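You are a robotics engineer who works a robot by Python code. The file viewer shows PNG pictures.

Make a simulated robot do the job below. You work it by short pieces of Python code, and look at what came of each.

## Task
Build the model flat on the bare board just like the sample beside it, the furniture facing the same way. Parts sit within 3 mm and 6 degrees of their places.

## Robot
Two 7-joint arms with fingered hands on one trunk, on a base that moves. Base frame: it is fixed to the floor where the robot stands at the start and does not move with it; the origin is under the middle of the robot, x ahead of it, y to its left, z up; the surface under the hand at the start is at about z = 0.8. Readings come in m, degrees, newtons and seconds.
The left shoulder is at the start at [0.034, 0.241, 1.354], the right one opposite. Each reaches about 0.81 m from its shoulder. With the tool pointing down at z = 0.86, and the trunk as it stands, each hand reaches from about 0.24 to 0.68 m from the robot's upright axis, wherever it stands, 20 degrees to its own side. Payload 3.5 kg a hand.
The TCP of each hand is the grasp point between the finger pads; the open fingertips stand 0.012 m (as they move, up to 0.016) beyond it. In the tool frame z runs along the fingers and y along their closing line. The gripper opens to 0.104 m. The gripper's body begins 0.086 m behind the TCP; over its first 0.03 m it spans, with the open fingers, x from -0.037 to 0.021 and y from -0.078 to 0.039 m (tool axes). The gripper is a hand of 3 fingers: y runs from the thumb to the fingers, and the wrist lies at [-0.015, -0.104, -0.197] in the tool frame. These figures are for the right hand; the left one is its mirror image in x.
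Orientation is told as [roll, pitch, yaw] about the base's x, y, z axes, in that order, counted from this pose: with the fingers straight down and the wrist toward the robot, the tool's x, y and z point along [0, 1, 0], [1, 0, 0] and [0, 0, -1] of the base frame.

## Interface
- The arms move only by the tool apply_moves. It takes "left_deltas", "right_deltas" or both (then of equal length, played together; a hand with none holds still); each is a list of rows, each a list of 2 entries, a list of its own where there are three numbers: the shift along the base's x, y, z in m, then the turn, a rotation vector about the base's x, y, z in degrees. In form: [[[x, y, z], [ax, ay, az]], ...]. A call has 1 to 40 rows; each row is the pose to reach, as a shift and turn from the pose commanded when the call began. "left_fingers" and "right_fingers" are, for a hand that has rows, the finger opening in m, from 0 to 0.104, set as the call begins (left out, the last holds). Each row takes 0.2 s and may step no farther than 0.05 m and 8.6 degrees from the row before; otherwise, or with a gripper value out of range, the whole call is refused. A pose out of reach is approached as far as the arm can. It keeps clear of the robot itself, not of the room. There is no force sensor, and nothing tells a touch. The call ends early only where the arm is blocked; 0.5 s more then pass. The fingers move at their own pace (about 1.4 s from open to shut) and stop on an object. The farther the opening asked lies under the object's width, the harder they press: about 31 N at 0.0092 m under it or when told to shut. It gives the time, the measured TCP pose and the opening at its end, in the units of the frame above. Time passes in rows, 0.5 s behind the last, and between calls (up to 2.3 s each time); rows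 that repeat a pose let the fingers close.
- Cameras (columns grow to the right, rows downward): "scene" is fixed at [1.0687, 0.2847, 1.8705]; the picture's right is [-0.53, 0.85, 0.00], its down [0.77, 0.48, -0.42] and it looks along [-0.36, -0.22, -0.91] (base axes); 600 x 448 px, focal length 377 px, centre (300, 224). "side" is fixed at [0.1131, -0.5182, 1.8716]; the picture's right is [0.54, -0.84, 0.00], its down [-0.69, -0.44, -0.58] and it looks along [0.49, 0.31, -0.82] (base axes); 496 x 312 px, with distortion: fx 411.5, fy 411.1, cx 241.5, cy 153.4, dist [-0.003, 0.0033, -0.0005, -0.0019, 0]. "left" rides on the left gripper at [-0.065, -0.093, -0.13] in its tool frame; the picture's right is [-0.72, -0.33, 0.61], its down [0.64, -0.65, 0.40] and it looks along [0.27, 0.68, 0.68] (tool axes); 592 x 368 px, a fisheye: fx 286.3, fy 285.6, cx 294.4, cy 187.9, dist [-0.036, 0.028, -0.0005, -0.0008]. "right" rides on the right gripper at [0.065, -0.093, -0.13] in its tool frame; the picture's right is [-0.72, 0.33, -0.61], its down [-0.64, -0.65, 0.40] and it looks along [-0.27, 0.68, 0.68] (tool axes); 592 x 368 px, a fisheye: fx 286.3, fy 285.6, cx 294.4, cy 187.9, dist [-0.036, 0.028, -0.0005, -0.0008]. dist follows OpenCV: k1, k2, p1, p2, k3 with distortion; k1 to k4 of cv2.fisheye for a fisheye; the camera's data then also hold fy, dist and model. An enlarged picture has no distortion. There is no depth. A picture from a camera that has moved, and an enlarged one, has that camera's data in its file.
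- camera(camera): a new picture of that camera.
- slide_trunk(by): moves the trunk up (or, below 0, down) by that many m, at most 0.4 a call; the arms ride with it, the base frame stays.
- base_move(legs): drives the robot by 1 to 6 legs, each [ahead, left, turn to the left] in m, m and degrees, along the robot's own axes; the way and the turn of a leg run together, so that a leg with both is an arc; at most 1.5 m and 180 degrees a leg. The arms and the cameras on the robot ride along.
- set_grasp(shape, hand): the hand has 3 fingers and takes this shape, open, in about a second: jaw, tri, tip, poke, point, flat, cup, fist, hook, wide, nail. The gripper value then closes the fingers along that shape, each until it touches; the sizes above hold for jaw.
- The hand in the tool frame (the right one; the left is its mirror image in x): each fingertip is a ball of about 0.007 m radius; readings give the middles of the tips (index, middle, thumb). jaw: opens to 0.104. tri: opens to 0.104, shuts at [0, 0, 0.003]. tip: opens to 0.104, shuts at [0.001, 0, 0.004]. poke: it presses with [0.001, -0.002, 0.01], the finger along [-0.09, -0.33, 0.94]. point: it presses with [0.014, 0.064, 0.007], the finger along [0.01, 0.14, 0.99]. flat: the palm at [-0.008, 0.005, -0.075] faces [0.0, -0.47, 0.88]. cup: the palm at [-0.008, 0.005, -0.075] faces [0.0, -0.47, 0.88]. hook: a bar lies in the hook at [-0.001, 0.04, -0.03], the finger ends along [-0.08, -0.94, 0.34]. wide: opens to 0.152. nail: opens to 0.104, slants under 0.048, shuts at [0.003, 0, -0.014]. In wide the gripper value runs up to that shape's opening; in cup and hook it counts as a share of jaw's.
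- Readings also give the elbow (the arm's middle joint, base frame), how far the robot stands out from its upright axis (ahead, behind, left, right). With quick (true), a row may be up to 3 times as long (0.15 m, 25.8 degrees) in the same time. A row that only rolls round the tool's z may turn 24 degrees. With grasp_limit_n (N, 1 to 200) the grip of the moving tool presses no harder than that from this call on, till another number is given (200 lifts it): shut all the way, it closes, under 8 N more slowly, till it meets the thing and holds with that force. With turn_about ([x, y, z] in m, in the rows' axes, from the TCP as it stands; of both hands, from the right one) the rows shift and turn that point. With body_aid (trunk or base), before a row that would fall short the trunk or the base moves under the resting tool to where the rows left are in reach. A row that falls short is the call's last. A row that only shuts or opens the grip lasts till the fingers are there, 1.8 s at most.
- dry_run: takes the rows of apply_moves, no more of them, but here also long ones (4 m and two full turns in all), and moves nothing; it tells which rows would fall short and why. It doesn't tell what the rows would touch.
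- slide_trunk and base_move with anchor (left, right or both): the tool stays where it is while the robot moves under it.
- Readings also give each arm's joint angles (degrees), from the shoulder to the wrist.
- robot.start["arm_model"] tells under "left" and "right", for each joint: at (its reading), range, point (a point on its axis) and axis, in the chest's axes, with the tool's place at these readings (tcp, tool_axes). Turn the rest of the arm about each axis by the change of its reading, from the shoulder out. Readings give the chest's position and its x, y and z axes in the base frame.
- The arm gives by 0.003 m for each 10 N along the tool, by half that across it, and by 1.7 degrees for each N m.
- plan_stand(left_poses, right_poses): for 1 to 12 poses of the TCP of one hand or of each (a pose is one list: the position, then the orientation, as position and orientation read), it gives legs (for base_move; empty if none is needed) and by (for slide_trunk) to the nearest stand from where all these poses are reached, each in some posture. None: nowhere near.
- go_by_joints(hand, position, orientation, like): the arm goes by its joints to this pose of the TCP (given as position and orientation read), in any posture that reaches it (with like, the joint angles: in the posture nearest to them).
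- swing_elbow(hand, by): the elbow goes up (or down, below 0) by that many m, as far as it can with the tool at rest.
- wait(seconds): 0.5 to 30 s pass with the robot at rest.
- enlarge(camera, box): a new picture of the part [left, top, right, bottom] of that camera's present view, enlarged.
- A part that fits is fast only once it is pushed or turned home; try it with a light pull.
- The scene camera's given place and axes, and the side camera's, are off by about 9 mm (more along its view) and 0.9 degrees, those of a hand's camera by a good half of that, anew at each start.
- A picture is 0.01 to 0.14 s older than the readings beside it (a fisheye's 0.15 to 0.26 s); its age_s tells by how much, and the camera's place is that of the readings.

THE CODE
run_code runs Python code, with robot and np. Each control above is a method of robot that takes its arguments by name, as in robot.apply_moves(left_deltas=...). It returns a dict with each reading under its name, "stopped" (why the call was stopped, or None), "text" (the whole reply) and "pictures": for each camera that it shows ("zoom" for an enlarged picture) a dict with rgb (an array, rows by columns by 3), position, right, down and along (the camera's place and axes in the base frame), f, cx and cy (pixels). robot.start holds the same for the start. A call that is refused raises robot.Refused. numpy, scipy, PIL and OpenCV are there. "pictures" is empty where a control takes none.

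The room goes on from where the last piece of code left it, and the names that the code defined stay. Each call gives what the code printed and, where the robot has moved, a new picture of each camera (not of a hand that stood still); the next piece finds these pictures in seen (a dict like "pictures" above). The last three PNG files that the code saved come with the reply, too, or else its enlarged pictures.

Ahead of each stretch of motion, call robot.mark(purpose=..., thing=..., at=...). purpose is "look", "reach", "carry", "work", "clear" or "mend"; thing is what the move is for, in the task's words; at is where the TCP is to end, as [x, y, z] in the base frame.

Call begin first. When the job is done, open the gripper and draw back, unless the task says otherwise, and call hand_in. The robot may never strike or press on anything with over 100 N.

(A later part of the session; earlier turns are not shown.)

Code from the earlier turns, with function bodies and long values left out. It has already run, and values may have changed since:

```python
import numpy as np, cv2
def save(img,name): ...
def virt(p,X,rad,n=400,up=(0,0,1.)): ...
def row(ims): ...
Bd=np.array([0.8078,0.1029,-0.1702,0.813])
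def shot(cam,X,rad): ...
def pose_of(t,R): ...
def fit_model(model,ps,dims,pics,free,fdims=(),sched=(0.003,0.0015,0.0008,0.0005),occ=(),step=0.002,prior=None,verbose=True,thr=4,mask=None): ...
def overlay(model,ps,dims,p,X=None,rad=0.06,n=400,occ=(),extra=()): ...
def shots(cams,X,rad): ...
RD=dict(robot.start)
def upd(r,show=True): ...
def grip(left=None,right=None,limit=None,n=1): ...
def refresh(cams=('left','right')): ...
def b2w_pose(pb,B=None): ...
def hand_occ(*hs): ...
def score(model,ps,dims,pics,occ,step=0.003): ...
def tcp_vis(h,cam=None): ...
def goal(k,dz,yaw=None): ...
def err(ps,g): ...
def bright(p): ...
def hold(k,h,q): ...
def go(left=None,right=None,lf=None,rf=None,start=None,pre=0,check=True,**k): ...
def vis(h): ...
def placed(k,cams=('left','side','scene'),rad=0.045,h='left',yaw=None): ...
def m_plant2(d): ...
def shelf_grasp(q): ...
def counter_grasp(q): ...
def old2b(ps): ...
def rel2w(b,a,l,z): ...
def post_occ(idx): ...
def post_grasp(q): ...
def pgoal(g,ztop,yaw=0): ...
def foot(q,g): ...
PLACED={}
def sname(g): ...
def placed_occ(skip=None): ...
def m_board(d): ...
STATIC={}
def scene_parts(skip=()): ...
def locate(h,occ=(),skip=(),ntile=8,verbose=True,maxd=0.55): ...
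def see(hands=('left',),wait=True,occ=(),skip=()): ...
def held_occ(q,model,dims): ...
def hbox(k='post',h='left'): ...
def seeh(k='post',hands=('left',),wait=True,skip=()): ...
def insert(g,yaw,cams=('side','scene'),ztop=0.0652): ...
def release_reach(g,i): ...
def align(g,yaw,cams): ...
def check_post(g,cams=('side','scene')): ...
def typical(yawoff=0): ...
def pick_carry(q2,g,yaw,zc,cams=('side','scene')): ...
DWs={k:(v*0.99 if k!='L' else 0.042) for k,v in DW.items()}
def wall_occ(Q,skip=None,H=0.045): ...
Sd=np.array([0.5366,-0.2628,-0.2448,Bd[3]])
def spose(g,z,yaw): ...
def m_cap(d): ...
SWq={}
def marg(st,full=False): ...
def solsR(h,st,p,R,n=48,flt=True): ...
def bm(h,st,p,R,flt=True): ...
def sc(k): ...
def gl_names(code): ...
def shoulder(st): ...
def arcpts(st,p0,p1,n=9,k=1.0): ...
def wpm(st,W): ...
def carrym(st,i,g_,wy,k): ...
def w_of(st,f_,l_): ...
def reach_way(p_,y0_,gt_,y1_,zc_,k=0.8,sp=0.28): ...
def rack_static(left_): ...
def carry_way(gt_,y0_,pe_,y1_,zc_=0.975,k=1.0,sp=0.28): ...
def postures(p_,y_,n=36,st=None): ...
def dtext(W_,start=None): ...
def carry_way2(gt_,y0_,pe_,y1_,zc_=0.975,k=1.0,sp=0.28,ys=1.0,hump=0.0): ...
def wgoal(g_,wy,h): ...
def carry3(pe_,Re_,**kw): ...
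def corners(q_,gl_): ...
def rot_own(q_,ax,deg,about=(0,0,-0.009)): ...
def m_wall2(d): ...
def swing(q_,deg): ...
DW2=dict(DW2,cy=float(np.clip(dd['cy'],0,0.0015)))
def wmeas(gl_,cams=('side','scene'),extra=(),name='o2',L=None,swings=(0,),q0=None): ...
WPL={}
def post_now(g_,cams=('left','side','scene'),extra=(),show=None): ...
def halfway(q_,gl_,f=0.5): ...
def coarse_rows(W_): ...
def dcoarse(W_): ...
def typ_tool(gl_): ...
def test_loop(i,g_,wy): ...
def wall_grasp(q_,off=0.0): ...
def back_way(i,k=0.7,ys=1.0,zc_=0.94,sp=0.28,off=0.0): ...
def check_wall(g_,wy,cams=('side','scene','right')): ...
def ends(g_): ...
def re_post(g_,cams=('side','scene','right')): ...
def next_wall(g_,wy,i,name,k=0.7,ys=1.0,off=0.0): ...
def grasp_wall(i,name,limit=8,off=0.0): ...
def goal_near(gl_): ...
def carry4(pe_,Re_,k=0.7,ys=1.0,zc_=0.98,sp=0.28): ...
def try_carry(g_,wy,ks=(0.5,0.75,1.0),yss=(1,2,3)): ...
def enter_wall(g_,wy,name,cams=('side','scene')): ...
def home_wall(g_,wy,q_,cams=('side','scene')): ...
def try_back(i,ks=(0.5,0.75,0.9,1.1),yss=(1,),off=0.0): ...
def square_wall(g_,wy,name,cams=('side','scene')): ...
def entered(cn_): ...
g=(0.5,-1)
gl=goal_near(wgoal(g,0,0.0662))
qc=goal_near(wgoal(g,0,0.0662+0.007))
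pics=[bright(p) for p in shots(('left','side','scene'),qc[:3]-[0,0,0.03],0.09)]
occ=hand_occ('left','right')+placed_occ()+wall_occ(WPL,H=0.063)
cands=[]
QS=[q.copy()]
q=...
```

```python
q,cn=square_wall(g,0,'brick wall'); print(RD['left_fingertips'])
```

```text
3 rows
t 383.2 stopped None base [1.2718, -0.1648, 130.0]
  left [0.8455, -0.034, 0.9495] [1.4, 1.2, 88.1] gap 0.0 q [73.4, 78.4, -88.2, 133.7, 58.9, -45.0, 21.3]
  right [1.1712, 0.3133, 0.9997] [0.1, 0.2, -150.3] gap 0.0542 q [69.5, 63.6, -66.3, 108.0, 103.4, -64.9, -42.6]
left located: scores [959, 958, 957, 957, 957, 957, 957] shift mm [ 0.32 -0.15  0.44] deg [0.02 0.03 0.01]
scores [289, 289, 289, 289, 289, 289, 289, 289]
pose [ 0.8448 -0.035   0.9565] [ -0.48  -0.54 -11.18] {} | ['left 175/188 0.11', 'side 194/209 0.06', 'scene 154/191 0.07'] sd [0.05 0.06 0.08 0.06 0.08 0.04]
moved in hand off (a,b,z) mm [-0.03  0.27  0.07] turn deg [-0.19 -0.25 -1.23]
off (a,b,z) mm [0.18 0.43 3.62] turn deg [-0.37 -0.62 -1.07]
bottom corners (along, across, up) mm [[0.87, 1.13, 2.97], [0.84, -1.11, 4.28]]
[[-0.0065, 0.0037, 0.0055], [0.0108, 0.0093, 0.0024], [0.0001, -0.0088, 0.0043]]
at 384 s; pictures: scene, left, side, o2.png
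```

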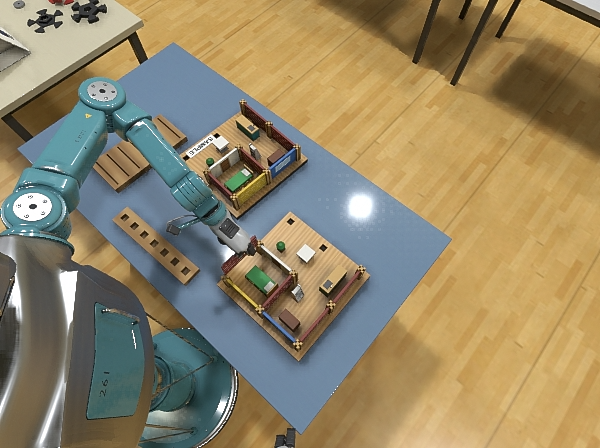

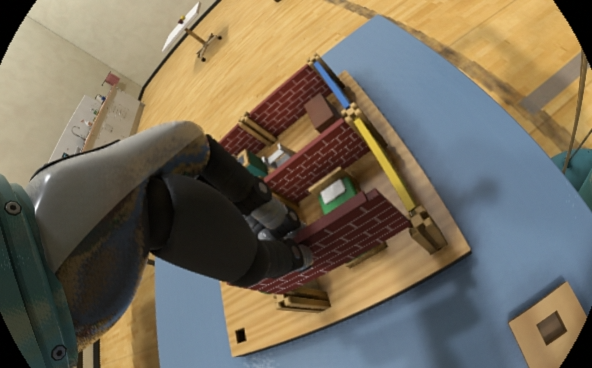

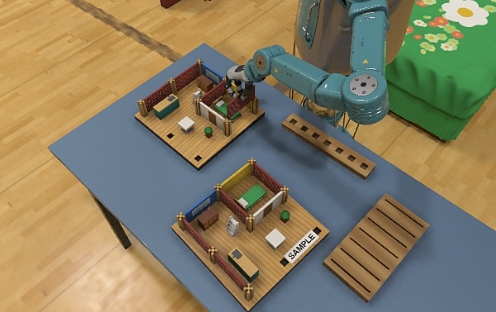

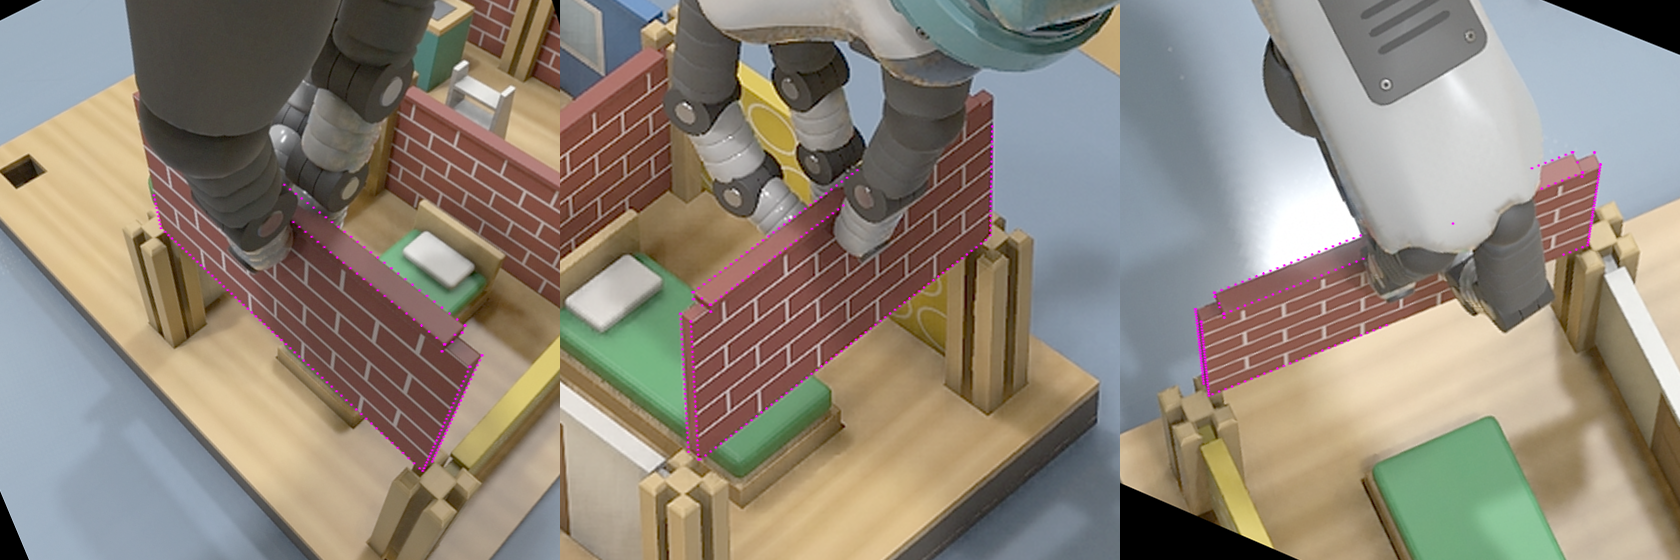

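```python
hold('wall','left',halfway(q,goal_near(wgoal(g,0,0.07)),0.6))
q,cn=enter_wall(g,0,'brick wall')
```

```text
4 rows
t 384.8 stopped None base [1.2718, -0.1648, 130.0]
  left [0.8448, -0.034, 0.9409] [1.6, 0.8, 88.6] gap 0.0 q [71.9, 78.4, -88.7, 133.6, 55.9, -43.8, 23.0]
  right [1.1711, 0.3133, 0.9997] [0.1, 0.2, -150.3] gap 0.0542 q [69.5, 63.6, -66.3, 108.0, 103.4, -64.9, -42.6]
left located: scores [928, 927, 927, 927, 925, 763, 718] shift mm [-0.49  0.64 -0.82] deg [-0.05  0.04 -0.07]
scores [280, 280]
pose [ 0.8447 -0.0359  0.9483] [ -0.07  -0.42 -10.56] {} | ['left 173/184 0.12', 'side 189/200 0.08', 'scene 170/188 0.06'] sd [0.05 0.05 0.07 0.06 0.08 0.05]
moved in hand off (a,b,z) mm [-0.2  -0.03 -0.17] turn deg [-0.16 -0.39 -0.31]
off (a,b,z) mm [ 0.27 -0.5  -4.6 ] turn deg [ 0.   -0.43 -0.44]
bottom corners (along, across, up) mm [[0.74, -0.03, -5.05], [0.74, -0.96, -4.14]]
at 385 s; pictures: scene, left, side, o2.png
```

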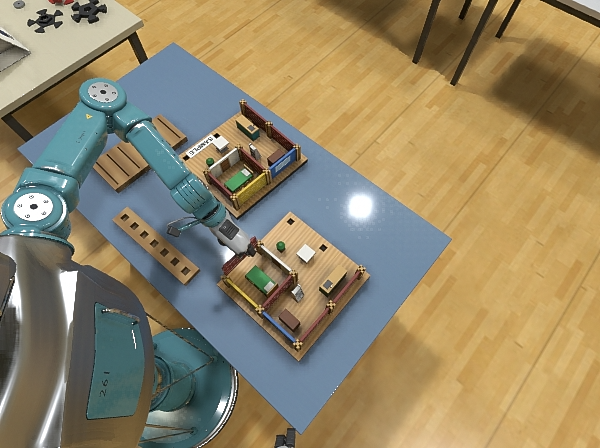

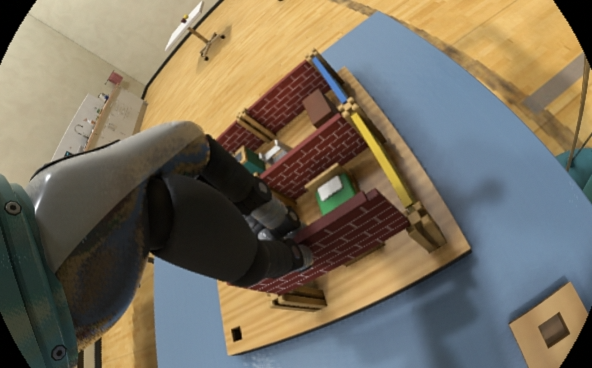

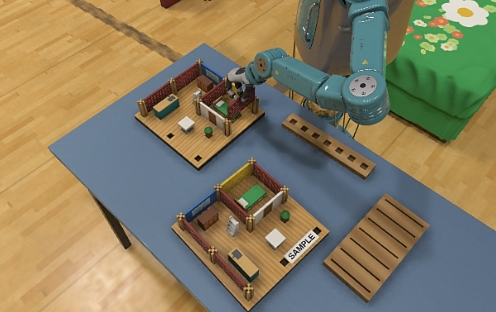

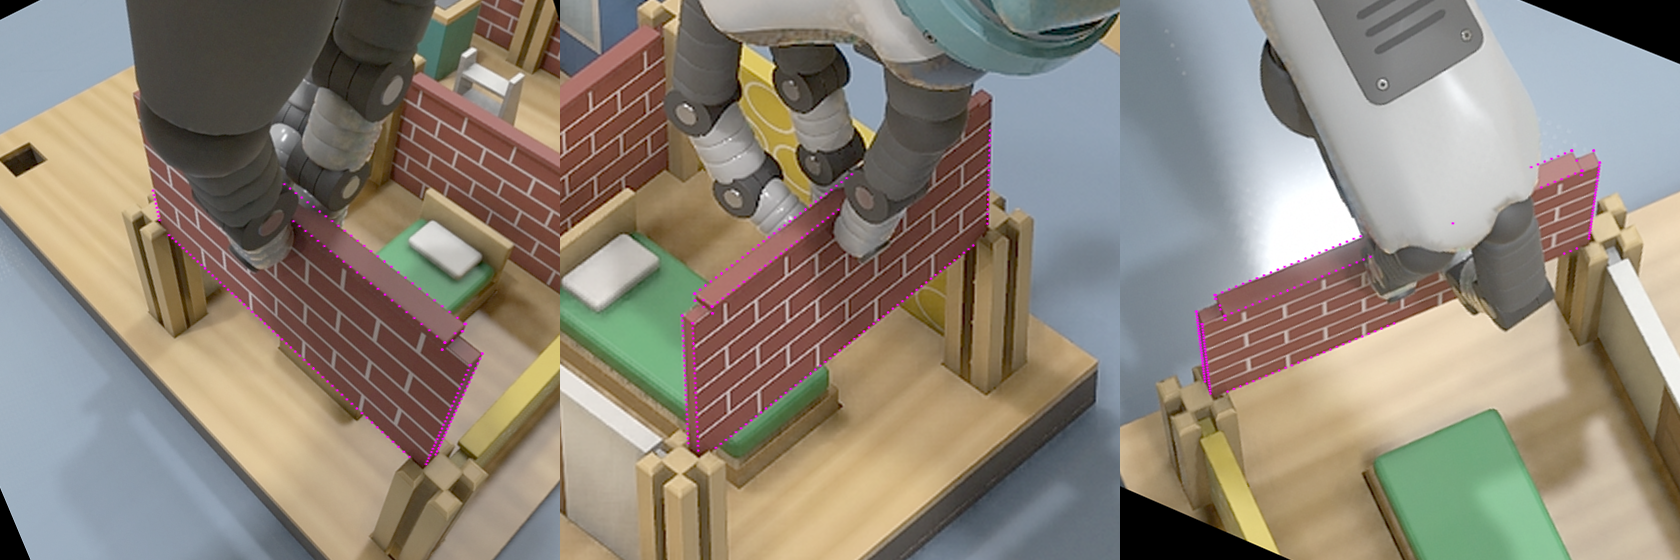

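```python
q,cn=home_wall(g,0,q)
pL,RL=tcp_vis('left')
for pe_,y_ in [([0.90,-0.22,1.0],110),([0.86,-0.25,1.0],120),([0.84,-0.30,1.0],130),([0.80,-0.2,1.02],110)]:
    print(pe_,dtext([(np.r_[pL[:2],0.93],RL,0.13,0.02),(np.array(pe_),y_,0.22)],vis('left')))
```

```text
9 rows
t 387.3 stopped None base [1.2718, -0.1648, 130.0]
  left [0.8459, -0.0333, 0.8795] [1.7, 0.7, 88.6] gap 0.0 q [66.3, 73.9, -94.8, 127.0, 43.1, -36.2, 28.7]
  right [1.1712, 0.3133, 0.9998] [0.1, 0.2, -150.3] gap 0.0542 q [69.4, 63.5, -66.4, 107.9, 103.3, -64.9, -42.6]
left located: scores [880, 879, 879, 855, 855, 855, 855] shift mm [ 0.25 -0.62  0.05] deg [-0.05 -0.03  0.06]
scores [184, 184]
pose [ 0.8449 -0.0353  0.8866] [ -0.29   0.07 -10.38] {} | ['left 106/113 0.04', 'side 110/115 0.06', 'scene 87/98 0.05'] sd [0.1  0.05 0.06 0.05 0.1  0.05]
moved in hand off (a,b,z) mm [ 0.42  0.13 -0.04] turn deg [-0.3   0.02 -0.26]
off (a,b,z) mm [ 0.42  0.13 -0.04] turn deg [-0.3   0.02 -0.26]
bottom corners (along, across, up) mm [[0.4, 0.08, -0.01], [0.4, -0.47, -0.06]]
[0.9, -0.22, 1.0] (10, 'left hand would fall short: row 5, 6, 7, 8, 9, 10 (row 5: joint 4 at its end (1 is at the shoulder); short by 0.034 m and 4.0 degrees; the last pose is in reach with the trunk moved by 0.15 m; with body_aid the robot looks for a place from which the rows are in reach)')
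[0.86, -0.25, 1.0] (11, 'left hand would fall short: row 5, 6, 7, 8, 9, 10, 11 (row 5: joint 4 at its end (1 is at the shoulder); short by 0.015 m and 2.0 degrees; the last pose is in reach with the trunk moved by 0.15 m; with body_aid the robot looks for a place from which the rows are in reach)')
[0.84, -0.3, 1.0] (12, 'left hand would fall short: row 5, 6, 7, 8, 9, 10, 11, 12 (row 5: joint 4 at its end (1 is at the shoulder); short by 0.011 m and 2.0 degrees; the last pose is in reach with the trunk moved by 0.1 m; with body_aid the robot looks for a place from which the rows are in reach)')
[0.8, -0.2, 1.02] (10, 'every row is in reach')
at 388 s; pictures: scene, left, side, o2.png
```

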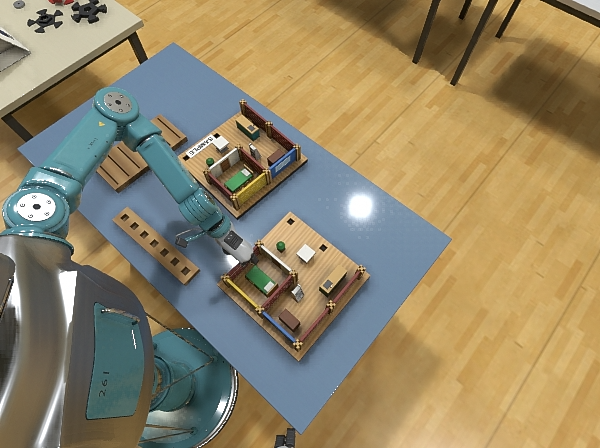

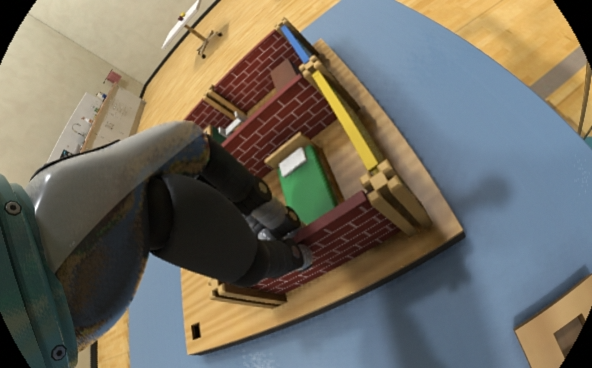

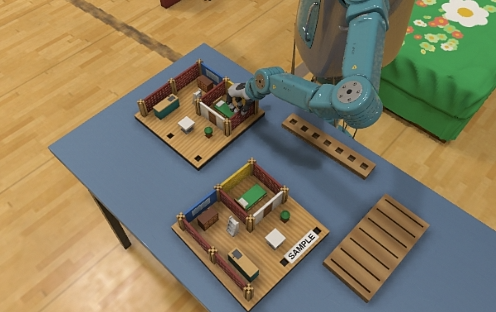

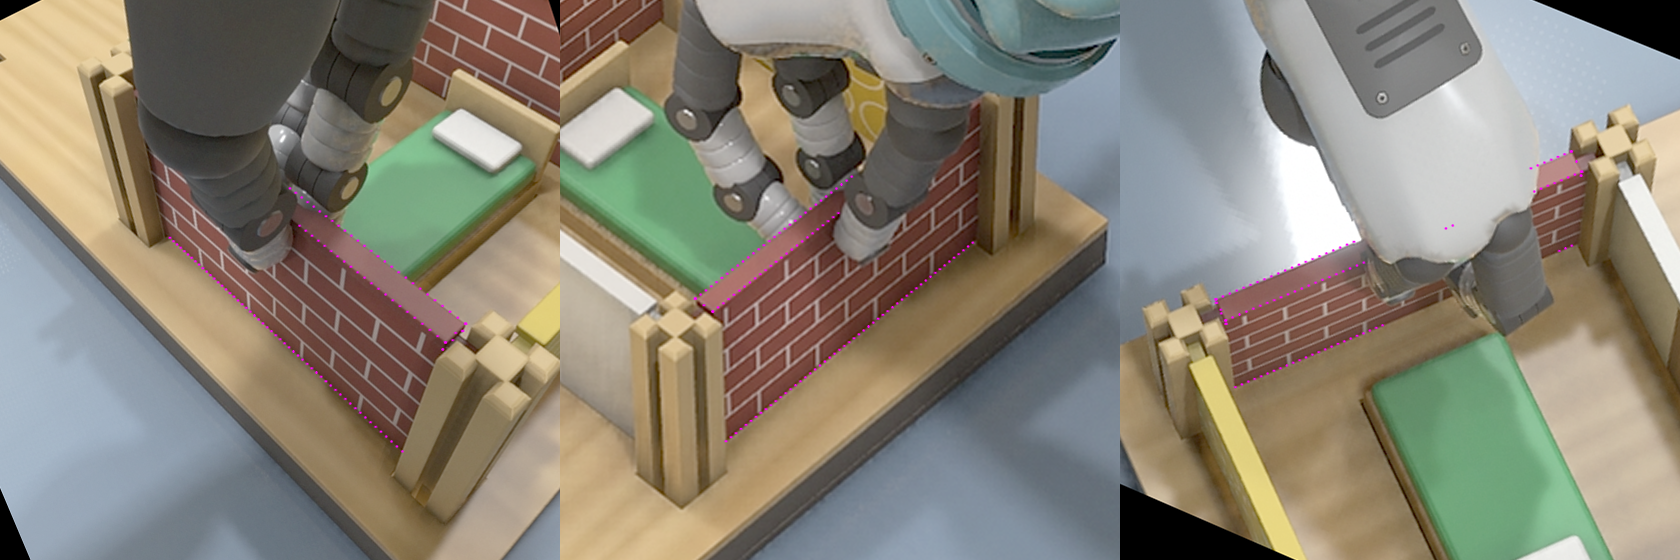

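```python
WPL[g]=pgoal(g,0.063,0)
pe=np.array([0.78,-0.22,1.03]); W_=[(np.r_[pL[:2],0.93],RL,0.13,0.02),(pe,120,0.22)]
n_,tx=dtext(W_,vis('left')); print(n_,tx)
if 'every row' in tx:
    robot.mark(purpose='clear',thing='brick wall',at=pe.tolist())
    grip(left=0.022)
    go(W_,start=vis('left'),lf=0.054)
```

```text
10 every row is in reach
t 389.3 stopped None base [1.2718, -0.1648, 130.0]
  left [0.8447, -0.0333, 0.8779] [1.7, 0.7, 88.6] gap 0.0223 q [66.2, 73.8, -94.9, 126.9, 42.9, -36.2, 28.8]
  right [1.1711, 0.3133, 0.9997] [0.1, 0.2, -150.3] gap 0.0542 q [69.4, 63.5, -66.4, 107.9, 103.3, -64.9, -42.6]
10 rows
t 391.8 stopped None base [1.2718, -0.1648, 130.0]
  left [0.7807, -0.2188, 1.0293] [0.3, 0.1, 120.4] gap 0.0517 q [76.4, 125.9, -83.7, 143.5, 80.7, -39.3, 13.3]
  right [1.1712, 0.3133, 0.9997] [0.1, 0.2, -150.3] gap 0.0542 q [69.6, 63.6, -66.3, 108.1, 103.4, -65.0, -42.5]
at 392 s; pictures: scene, left, side
```

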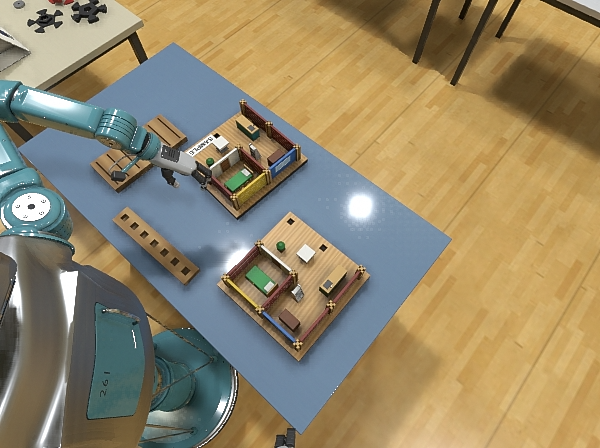

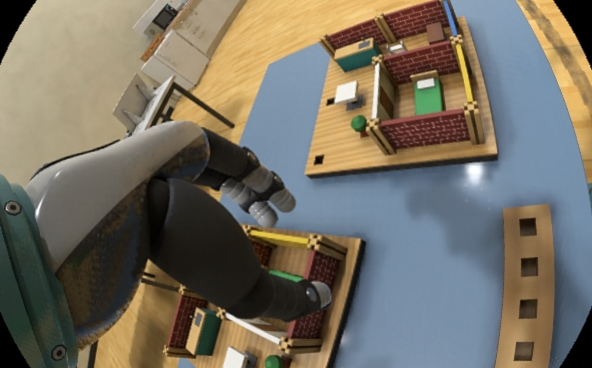

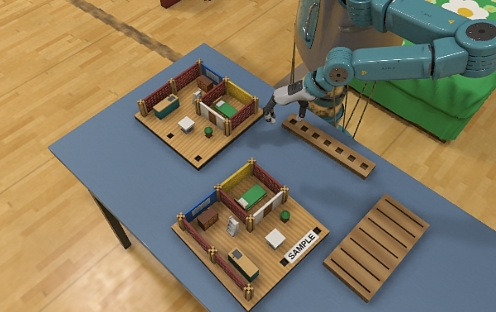

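```python
upd(robot.wait(seconds=0.5),False); refresh(('left','right')); locate('right',verbose=False)
import io,contextlib
def quiet(f,*a,**k):
    b=io.StringIO()
    with contextlib.redirect_stdout(b): r=f(*a,**k)
    print(b.getvalue().strip().split('\n')[-1]); return r
for g_,wy in [((-0.5,1),0),((0.5,1),0),((0.5,0),0),((0.5,-1),0),((0,-0.5),90),((1,0.5),90),((1,-0.5),90)]: quiet(check_wall,g_,wy)
for g_ in list(PLACED): quiet(post_now,g_,cams=('side','scene','right'))
occ=hand_occ('left','right')+placed_occ()+wall_occ(WPL,H=0.063)
ims=[]
for k_ in ('bed','plant','table','shelf','counter','cab'):
    mod,dim,pb=STATIC[k_]; q0_=b2w_pose(pb); pics=[bright(p) for p in shots(('side','scene','right'),q0_[:3]+[0,0,0.02],0.06)]
    b_=io.StringIO()
    with contextlib.redirect_stdout(b_): q1,_=fit_model(mod,q0_,dim,pics,[0,1,2,5] if k_!='plant' else [0,1,2],sched=(0.0012,0.0007,0.0004),occ=occ,thr=2.5)
    print(k_,'vs. its place',end=' '); err(q1,goal(k_)); print('    ',b_.getvalue().strip().split('|')[-1])
cB=np.r_[Bd[:2],0.85]; cS=np.r_[Sd[:2],0.85]
save(np.concatenate([row([virt(bright(shot(c_,X_,0.22)),X_,0.215,n=750)['rgb'] for X_ in (cB,cS)]) for c_ in ('scene','side')],0),'o1')
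```

```text
right located: scores [800, 799, 799, 799, 798, 376, 354] shift mm [ 0.77  0.1  -0.33] deg [ 0.08 -0.06 -0.15]
wall (-0.5, 1) off (a,b,z) mm [ 0.31 -0.11  0.37] turn deg [0.   0.   0.52]
wall (0.5, 1) off (a,b,z) mm [ 0.79 -0.15  0.05] turn deg [ 0.   0.  -0.3]
wall (0.5, 0) off (a,b,z) mm [ 0.24 -0.06  0.05] turn deg [0.   0.   0.65]
wall (0.5, -1) off (a,b,z) mm [ 0.63 -0.06 -0.  ] turn deg [ 0.    0.   -0.15]
wall (0, -0.5) off (a,b,z) mm [ 0.18 -0.12 -0.09] turn deg [0.   0.   0.37]
wall (1, 0.5) off (a,b,z) mm [-0.04  0.9   0.06] turn deg [0.   0.   0.12]
wall (1, -0.5) off (a,b,z) mm [ 0.4   0.05 -0.07] turn deg [0.   0.   0.08]
post (1, -1) off (a,b,z) mm [ 0.27  0.09 -0.  ] turn deg [-0.19  0.11  0.  ]
post (-1, 1) off (a,b,z) mm [ 0.08 -0.12  0.  ] turn deg [ 0.02 -0.03 -0.14]
post (0, 1) off (a,b,z) mm [0.09 0.27 0.06] turn deg [ 0.09 -0.13 -0.36]
post (1, 1) off (a,b,z) mm [ 0.23 -0.01  0.06] turn deg [-0.2   0.12 -0.43]
post (0, 0) off (a,b,z) mm [ 0.11 -0.23 -0.08] turn deg [ 0.13 -0.14 -0.38]
post (1, 0) off (a,b,z) mm [0.16 0.27 0.04] turn deg [-0.48  0.26 -0.4 ]
post (0, -1) off (a,b,z) mm [ 0.11  0.   -0.08] turn deg [ 0.48 -0.38  0.16]
bed vs. its place Traceback (most recent call last):
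  File "code169", line 15, in <module>
    print(k_,'vs. its place',end=' '); err(q1,goal(k_)); print('    ',b_.getvalue().strip().split('|')[-1])
                                              ~~~~^^^^
TypeError: goal() missing 1 required positional argument: 'dz'
at 392 s; pictures: scene, side, 2434_zoom.png, 2435_zoom.png, 2436_zoom.png
```

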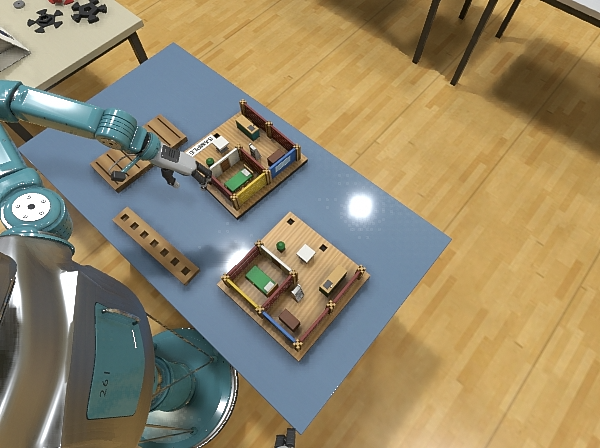

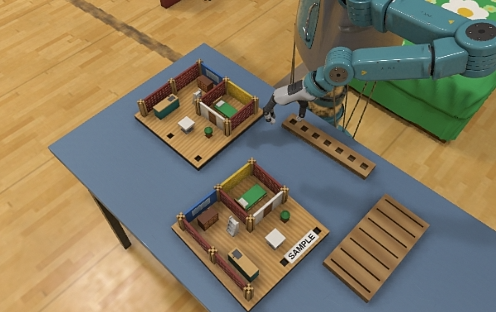

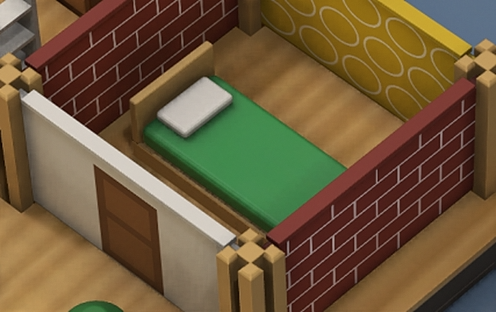

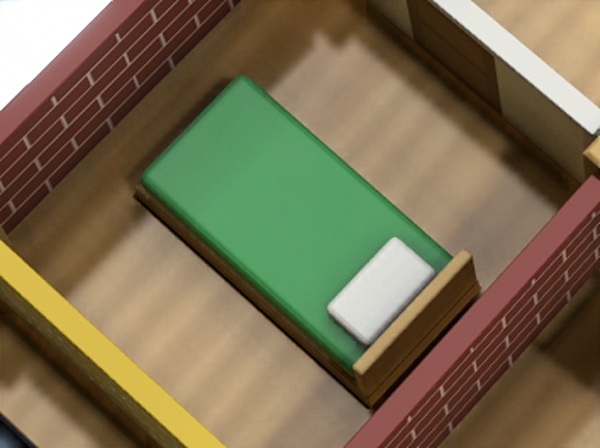

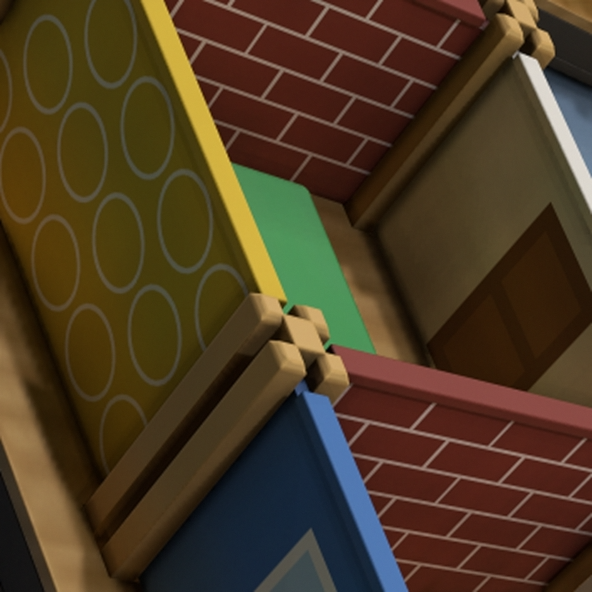

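```python
for k_ in ('bed','plant','table','shelf','counter','cab'):
    mod,dim,pb=STATIC[k_]; q0_=b2w_pose(pb); pics=[bright(p) for p in shots(('side','scene','right'),q0_[:3]+[0,0,0.02],0.06)]
    b_=io.StringIO()
    with contextlib.redirect_stdout(b_): q1,_=fit_model(mod,q0_,dim,pics,[0,1,2,5] if k_!='plant' else [0,1,2],sched=(0.0012,0.0007,0.0004),occ=occ,thr=2.5)
    print(k_,'vs. its place',end=' '); err(q1,goal(k_,-0.003)); print('    ',b_.getvalue().strip().split('|')[-1])
for g_,q_ in SWq.items():
    pics=[bright(p) for p in shots(['side','scene'],q_[:3]-[0,0,0.02],0.08)]
    with contextlib.redirect_stdout(io.StringIO()): q1,_=fit_model(m_cap,q_,DWs,pics,[0,1,2,5],sched=(0.001,0.0005),occ=hand_occ('left'),thr=2.5)
    print('sample wall moved',end=' '); err(q1,q_)
cB=np.r_[Bd[:2],0.85]; cS=np.r_[Sd[:2],0.85]
save(np.concatenate([row([virt(bright(shot(c_,X_,0.22)),X_,0.215,n=750)['rgb'] for X_ in (cB,cS)]) for c_ in ('scene','side')],0),'o1')
```

```text
bed vs. its place off (a,b,z) mm [-0.74  0.32 -0.26] turn deg [ 0.    0.   -0.05]
      ['side 80/91 0.08', 'scene 152/182 0.09', 'right 0/0 -1.00'] sd [0.05 0.05 0.09 0.1 ]
plant vs. its place off (a,b,z) mm [ 0.37 -0.67  0.56] turn deg [ 0.  0. -0.]
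      ['side 57/61 0.07', 'scene 61/61 0.06', 'right 0/0 -1.00'] sd [0.07 0.06 0.11]
table vs. its place off (a,b,z) mm [ 0.58 -0.17  0.68] turn deg [0.   0.   0.34]
      ['side 118/123 0.06', 'scene 103/123 0.07', 'right 62/92 0.21'] sd [0.04 0.04 0.06 0.16]
shelf vs. its place off (a,b,z) mm [-0.25  0.3   0.82] turn deg [0. 0. 1.]
      ['side 98/107 0.06', 'scene 166/171 0.06', 'right 162/168 0.06'] sd [0.05 0.05 0.11 0.13]
counter vs. its place off (a,b,z) mm [ 0.02 -0.48 -0.49] turn deg [0.   0.   0.25]
      ['side 153/169 0.04', 'scene 157/169 0.08', 'right 79/142 0.13'] sd [0.04 0.03 0.05 0.06]
cab vs. its place off (a,b,z) mm [ 0.34 -0.61 -0.13] turn deg [ 0.    0.   -0.91]
      ['side 118/124 0.08', 'scene 120/131 0.07', 'right 43/43 0.04'] sd [0.05 0.05 0.06 0.14]
sample wall moved off (a,b,z) mm [0.01 0.01 0.02] turn deg [0.   0.   0.01]
sample wall moved off (a,b,z) mm [0.05 0.02 0.04] turn deg [ 0.  0. -0.]
sample wall moved off (a,b,z) mm [-0.05  0.01  0.  ] turn deg [ 0.    0.   -0.01]
at 392 s; pictures: o1.png
```

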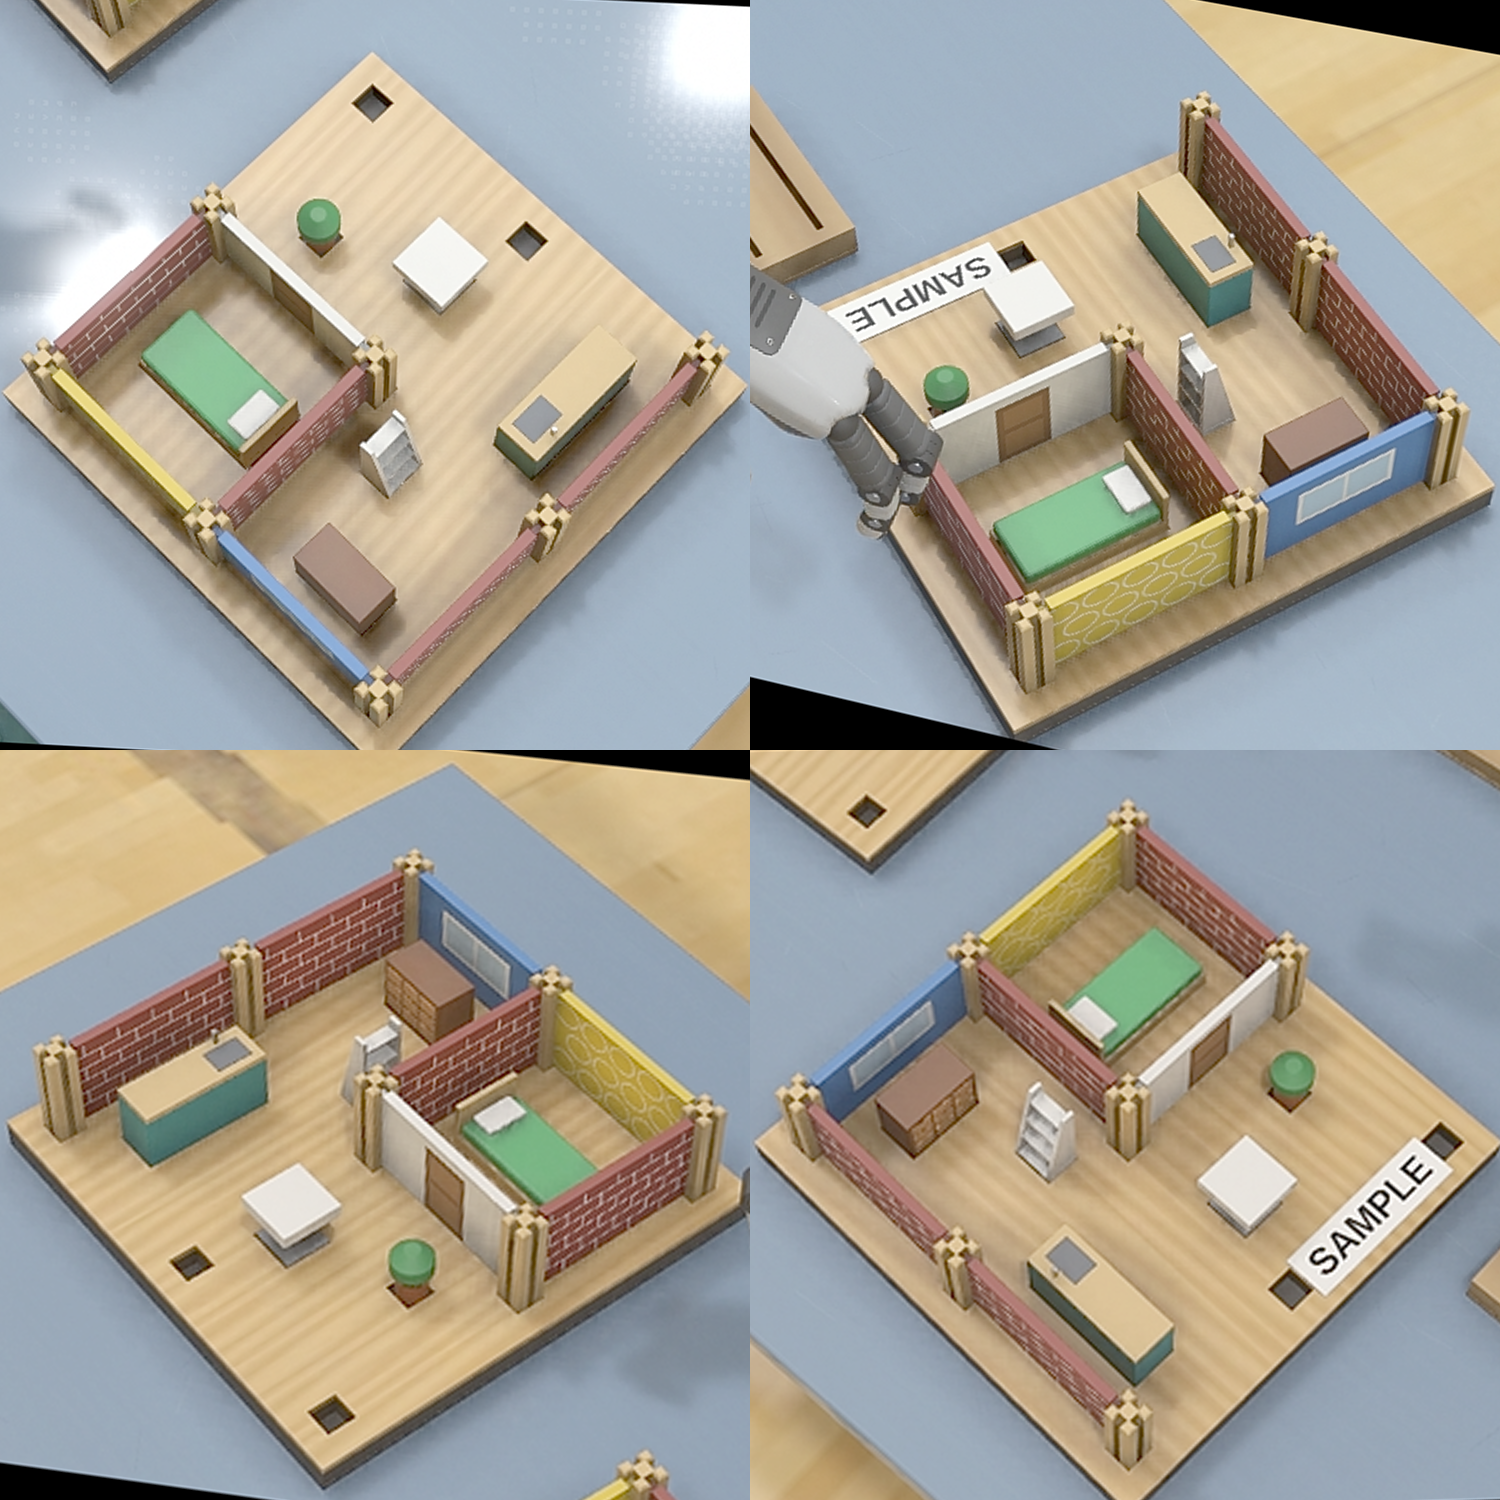

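Request:
hand_in()

```text
Handed in.
```

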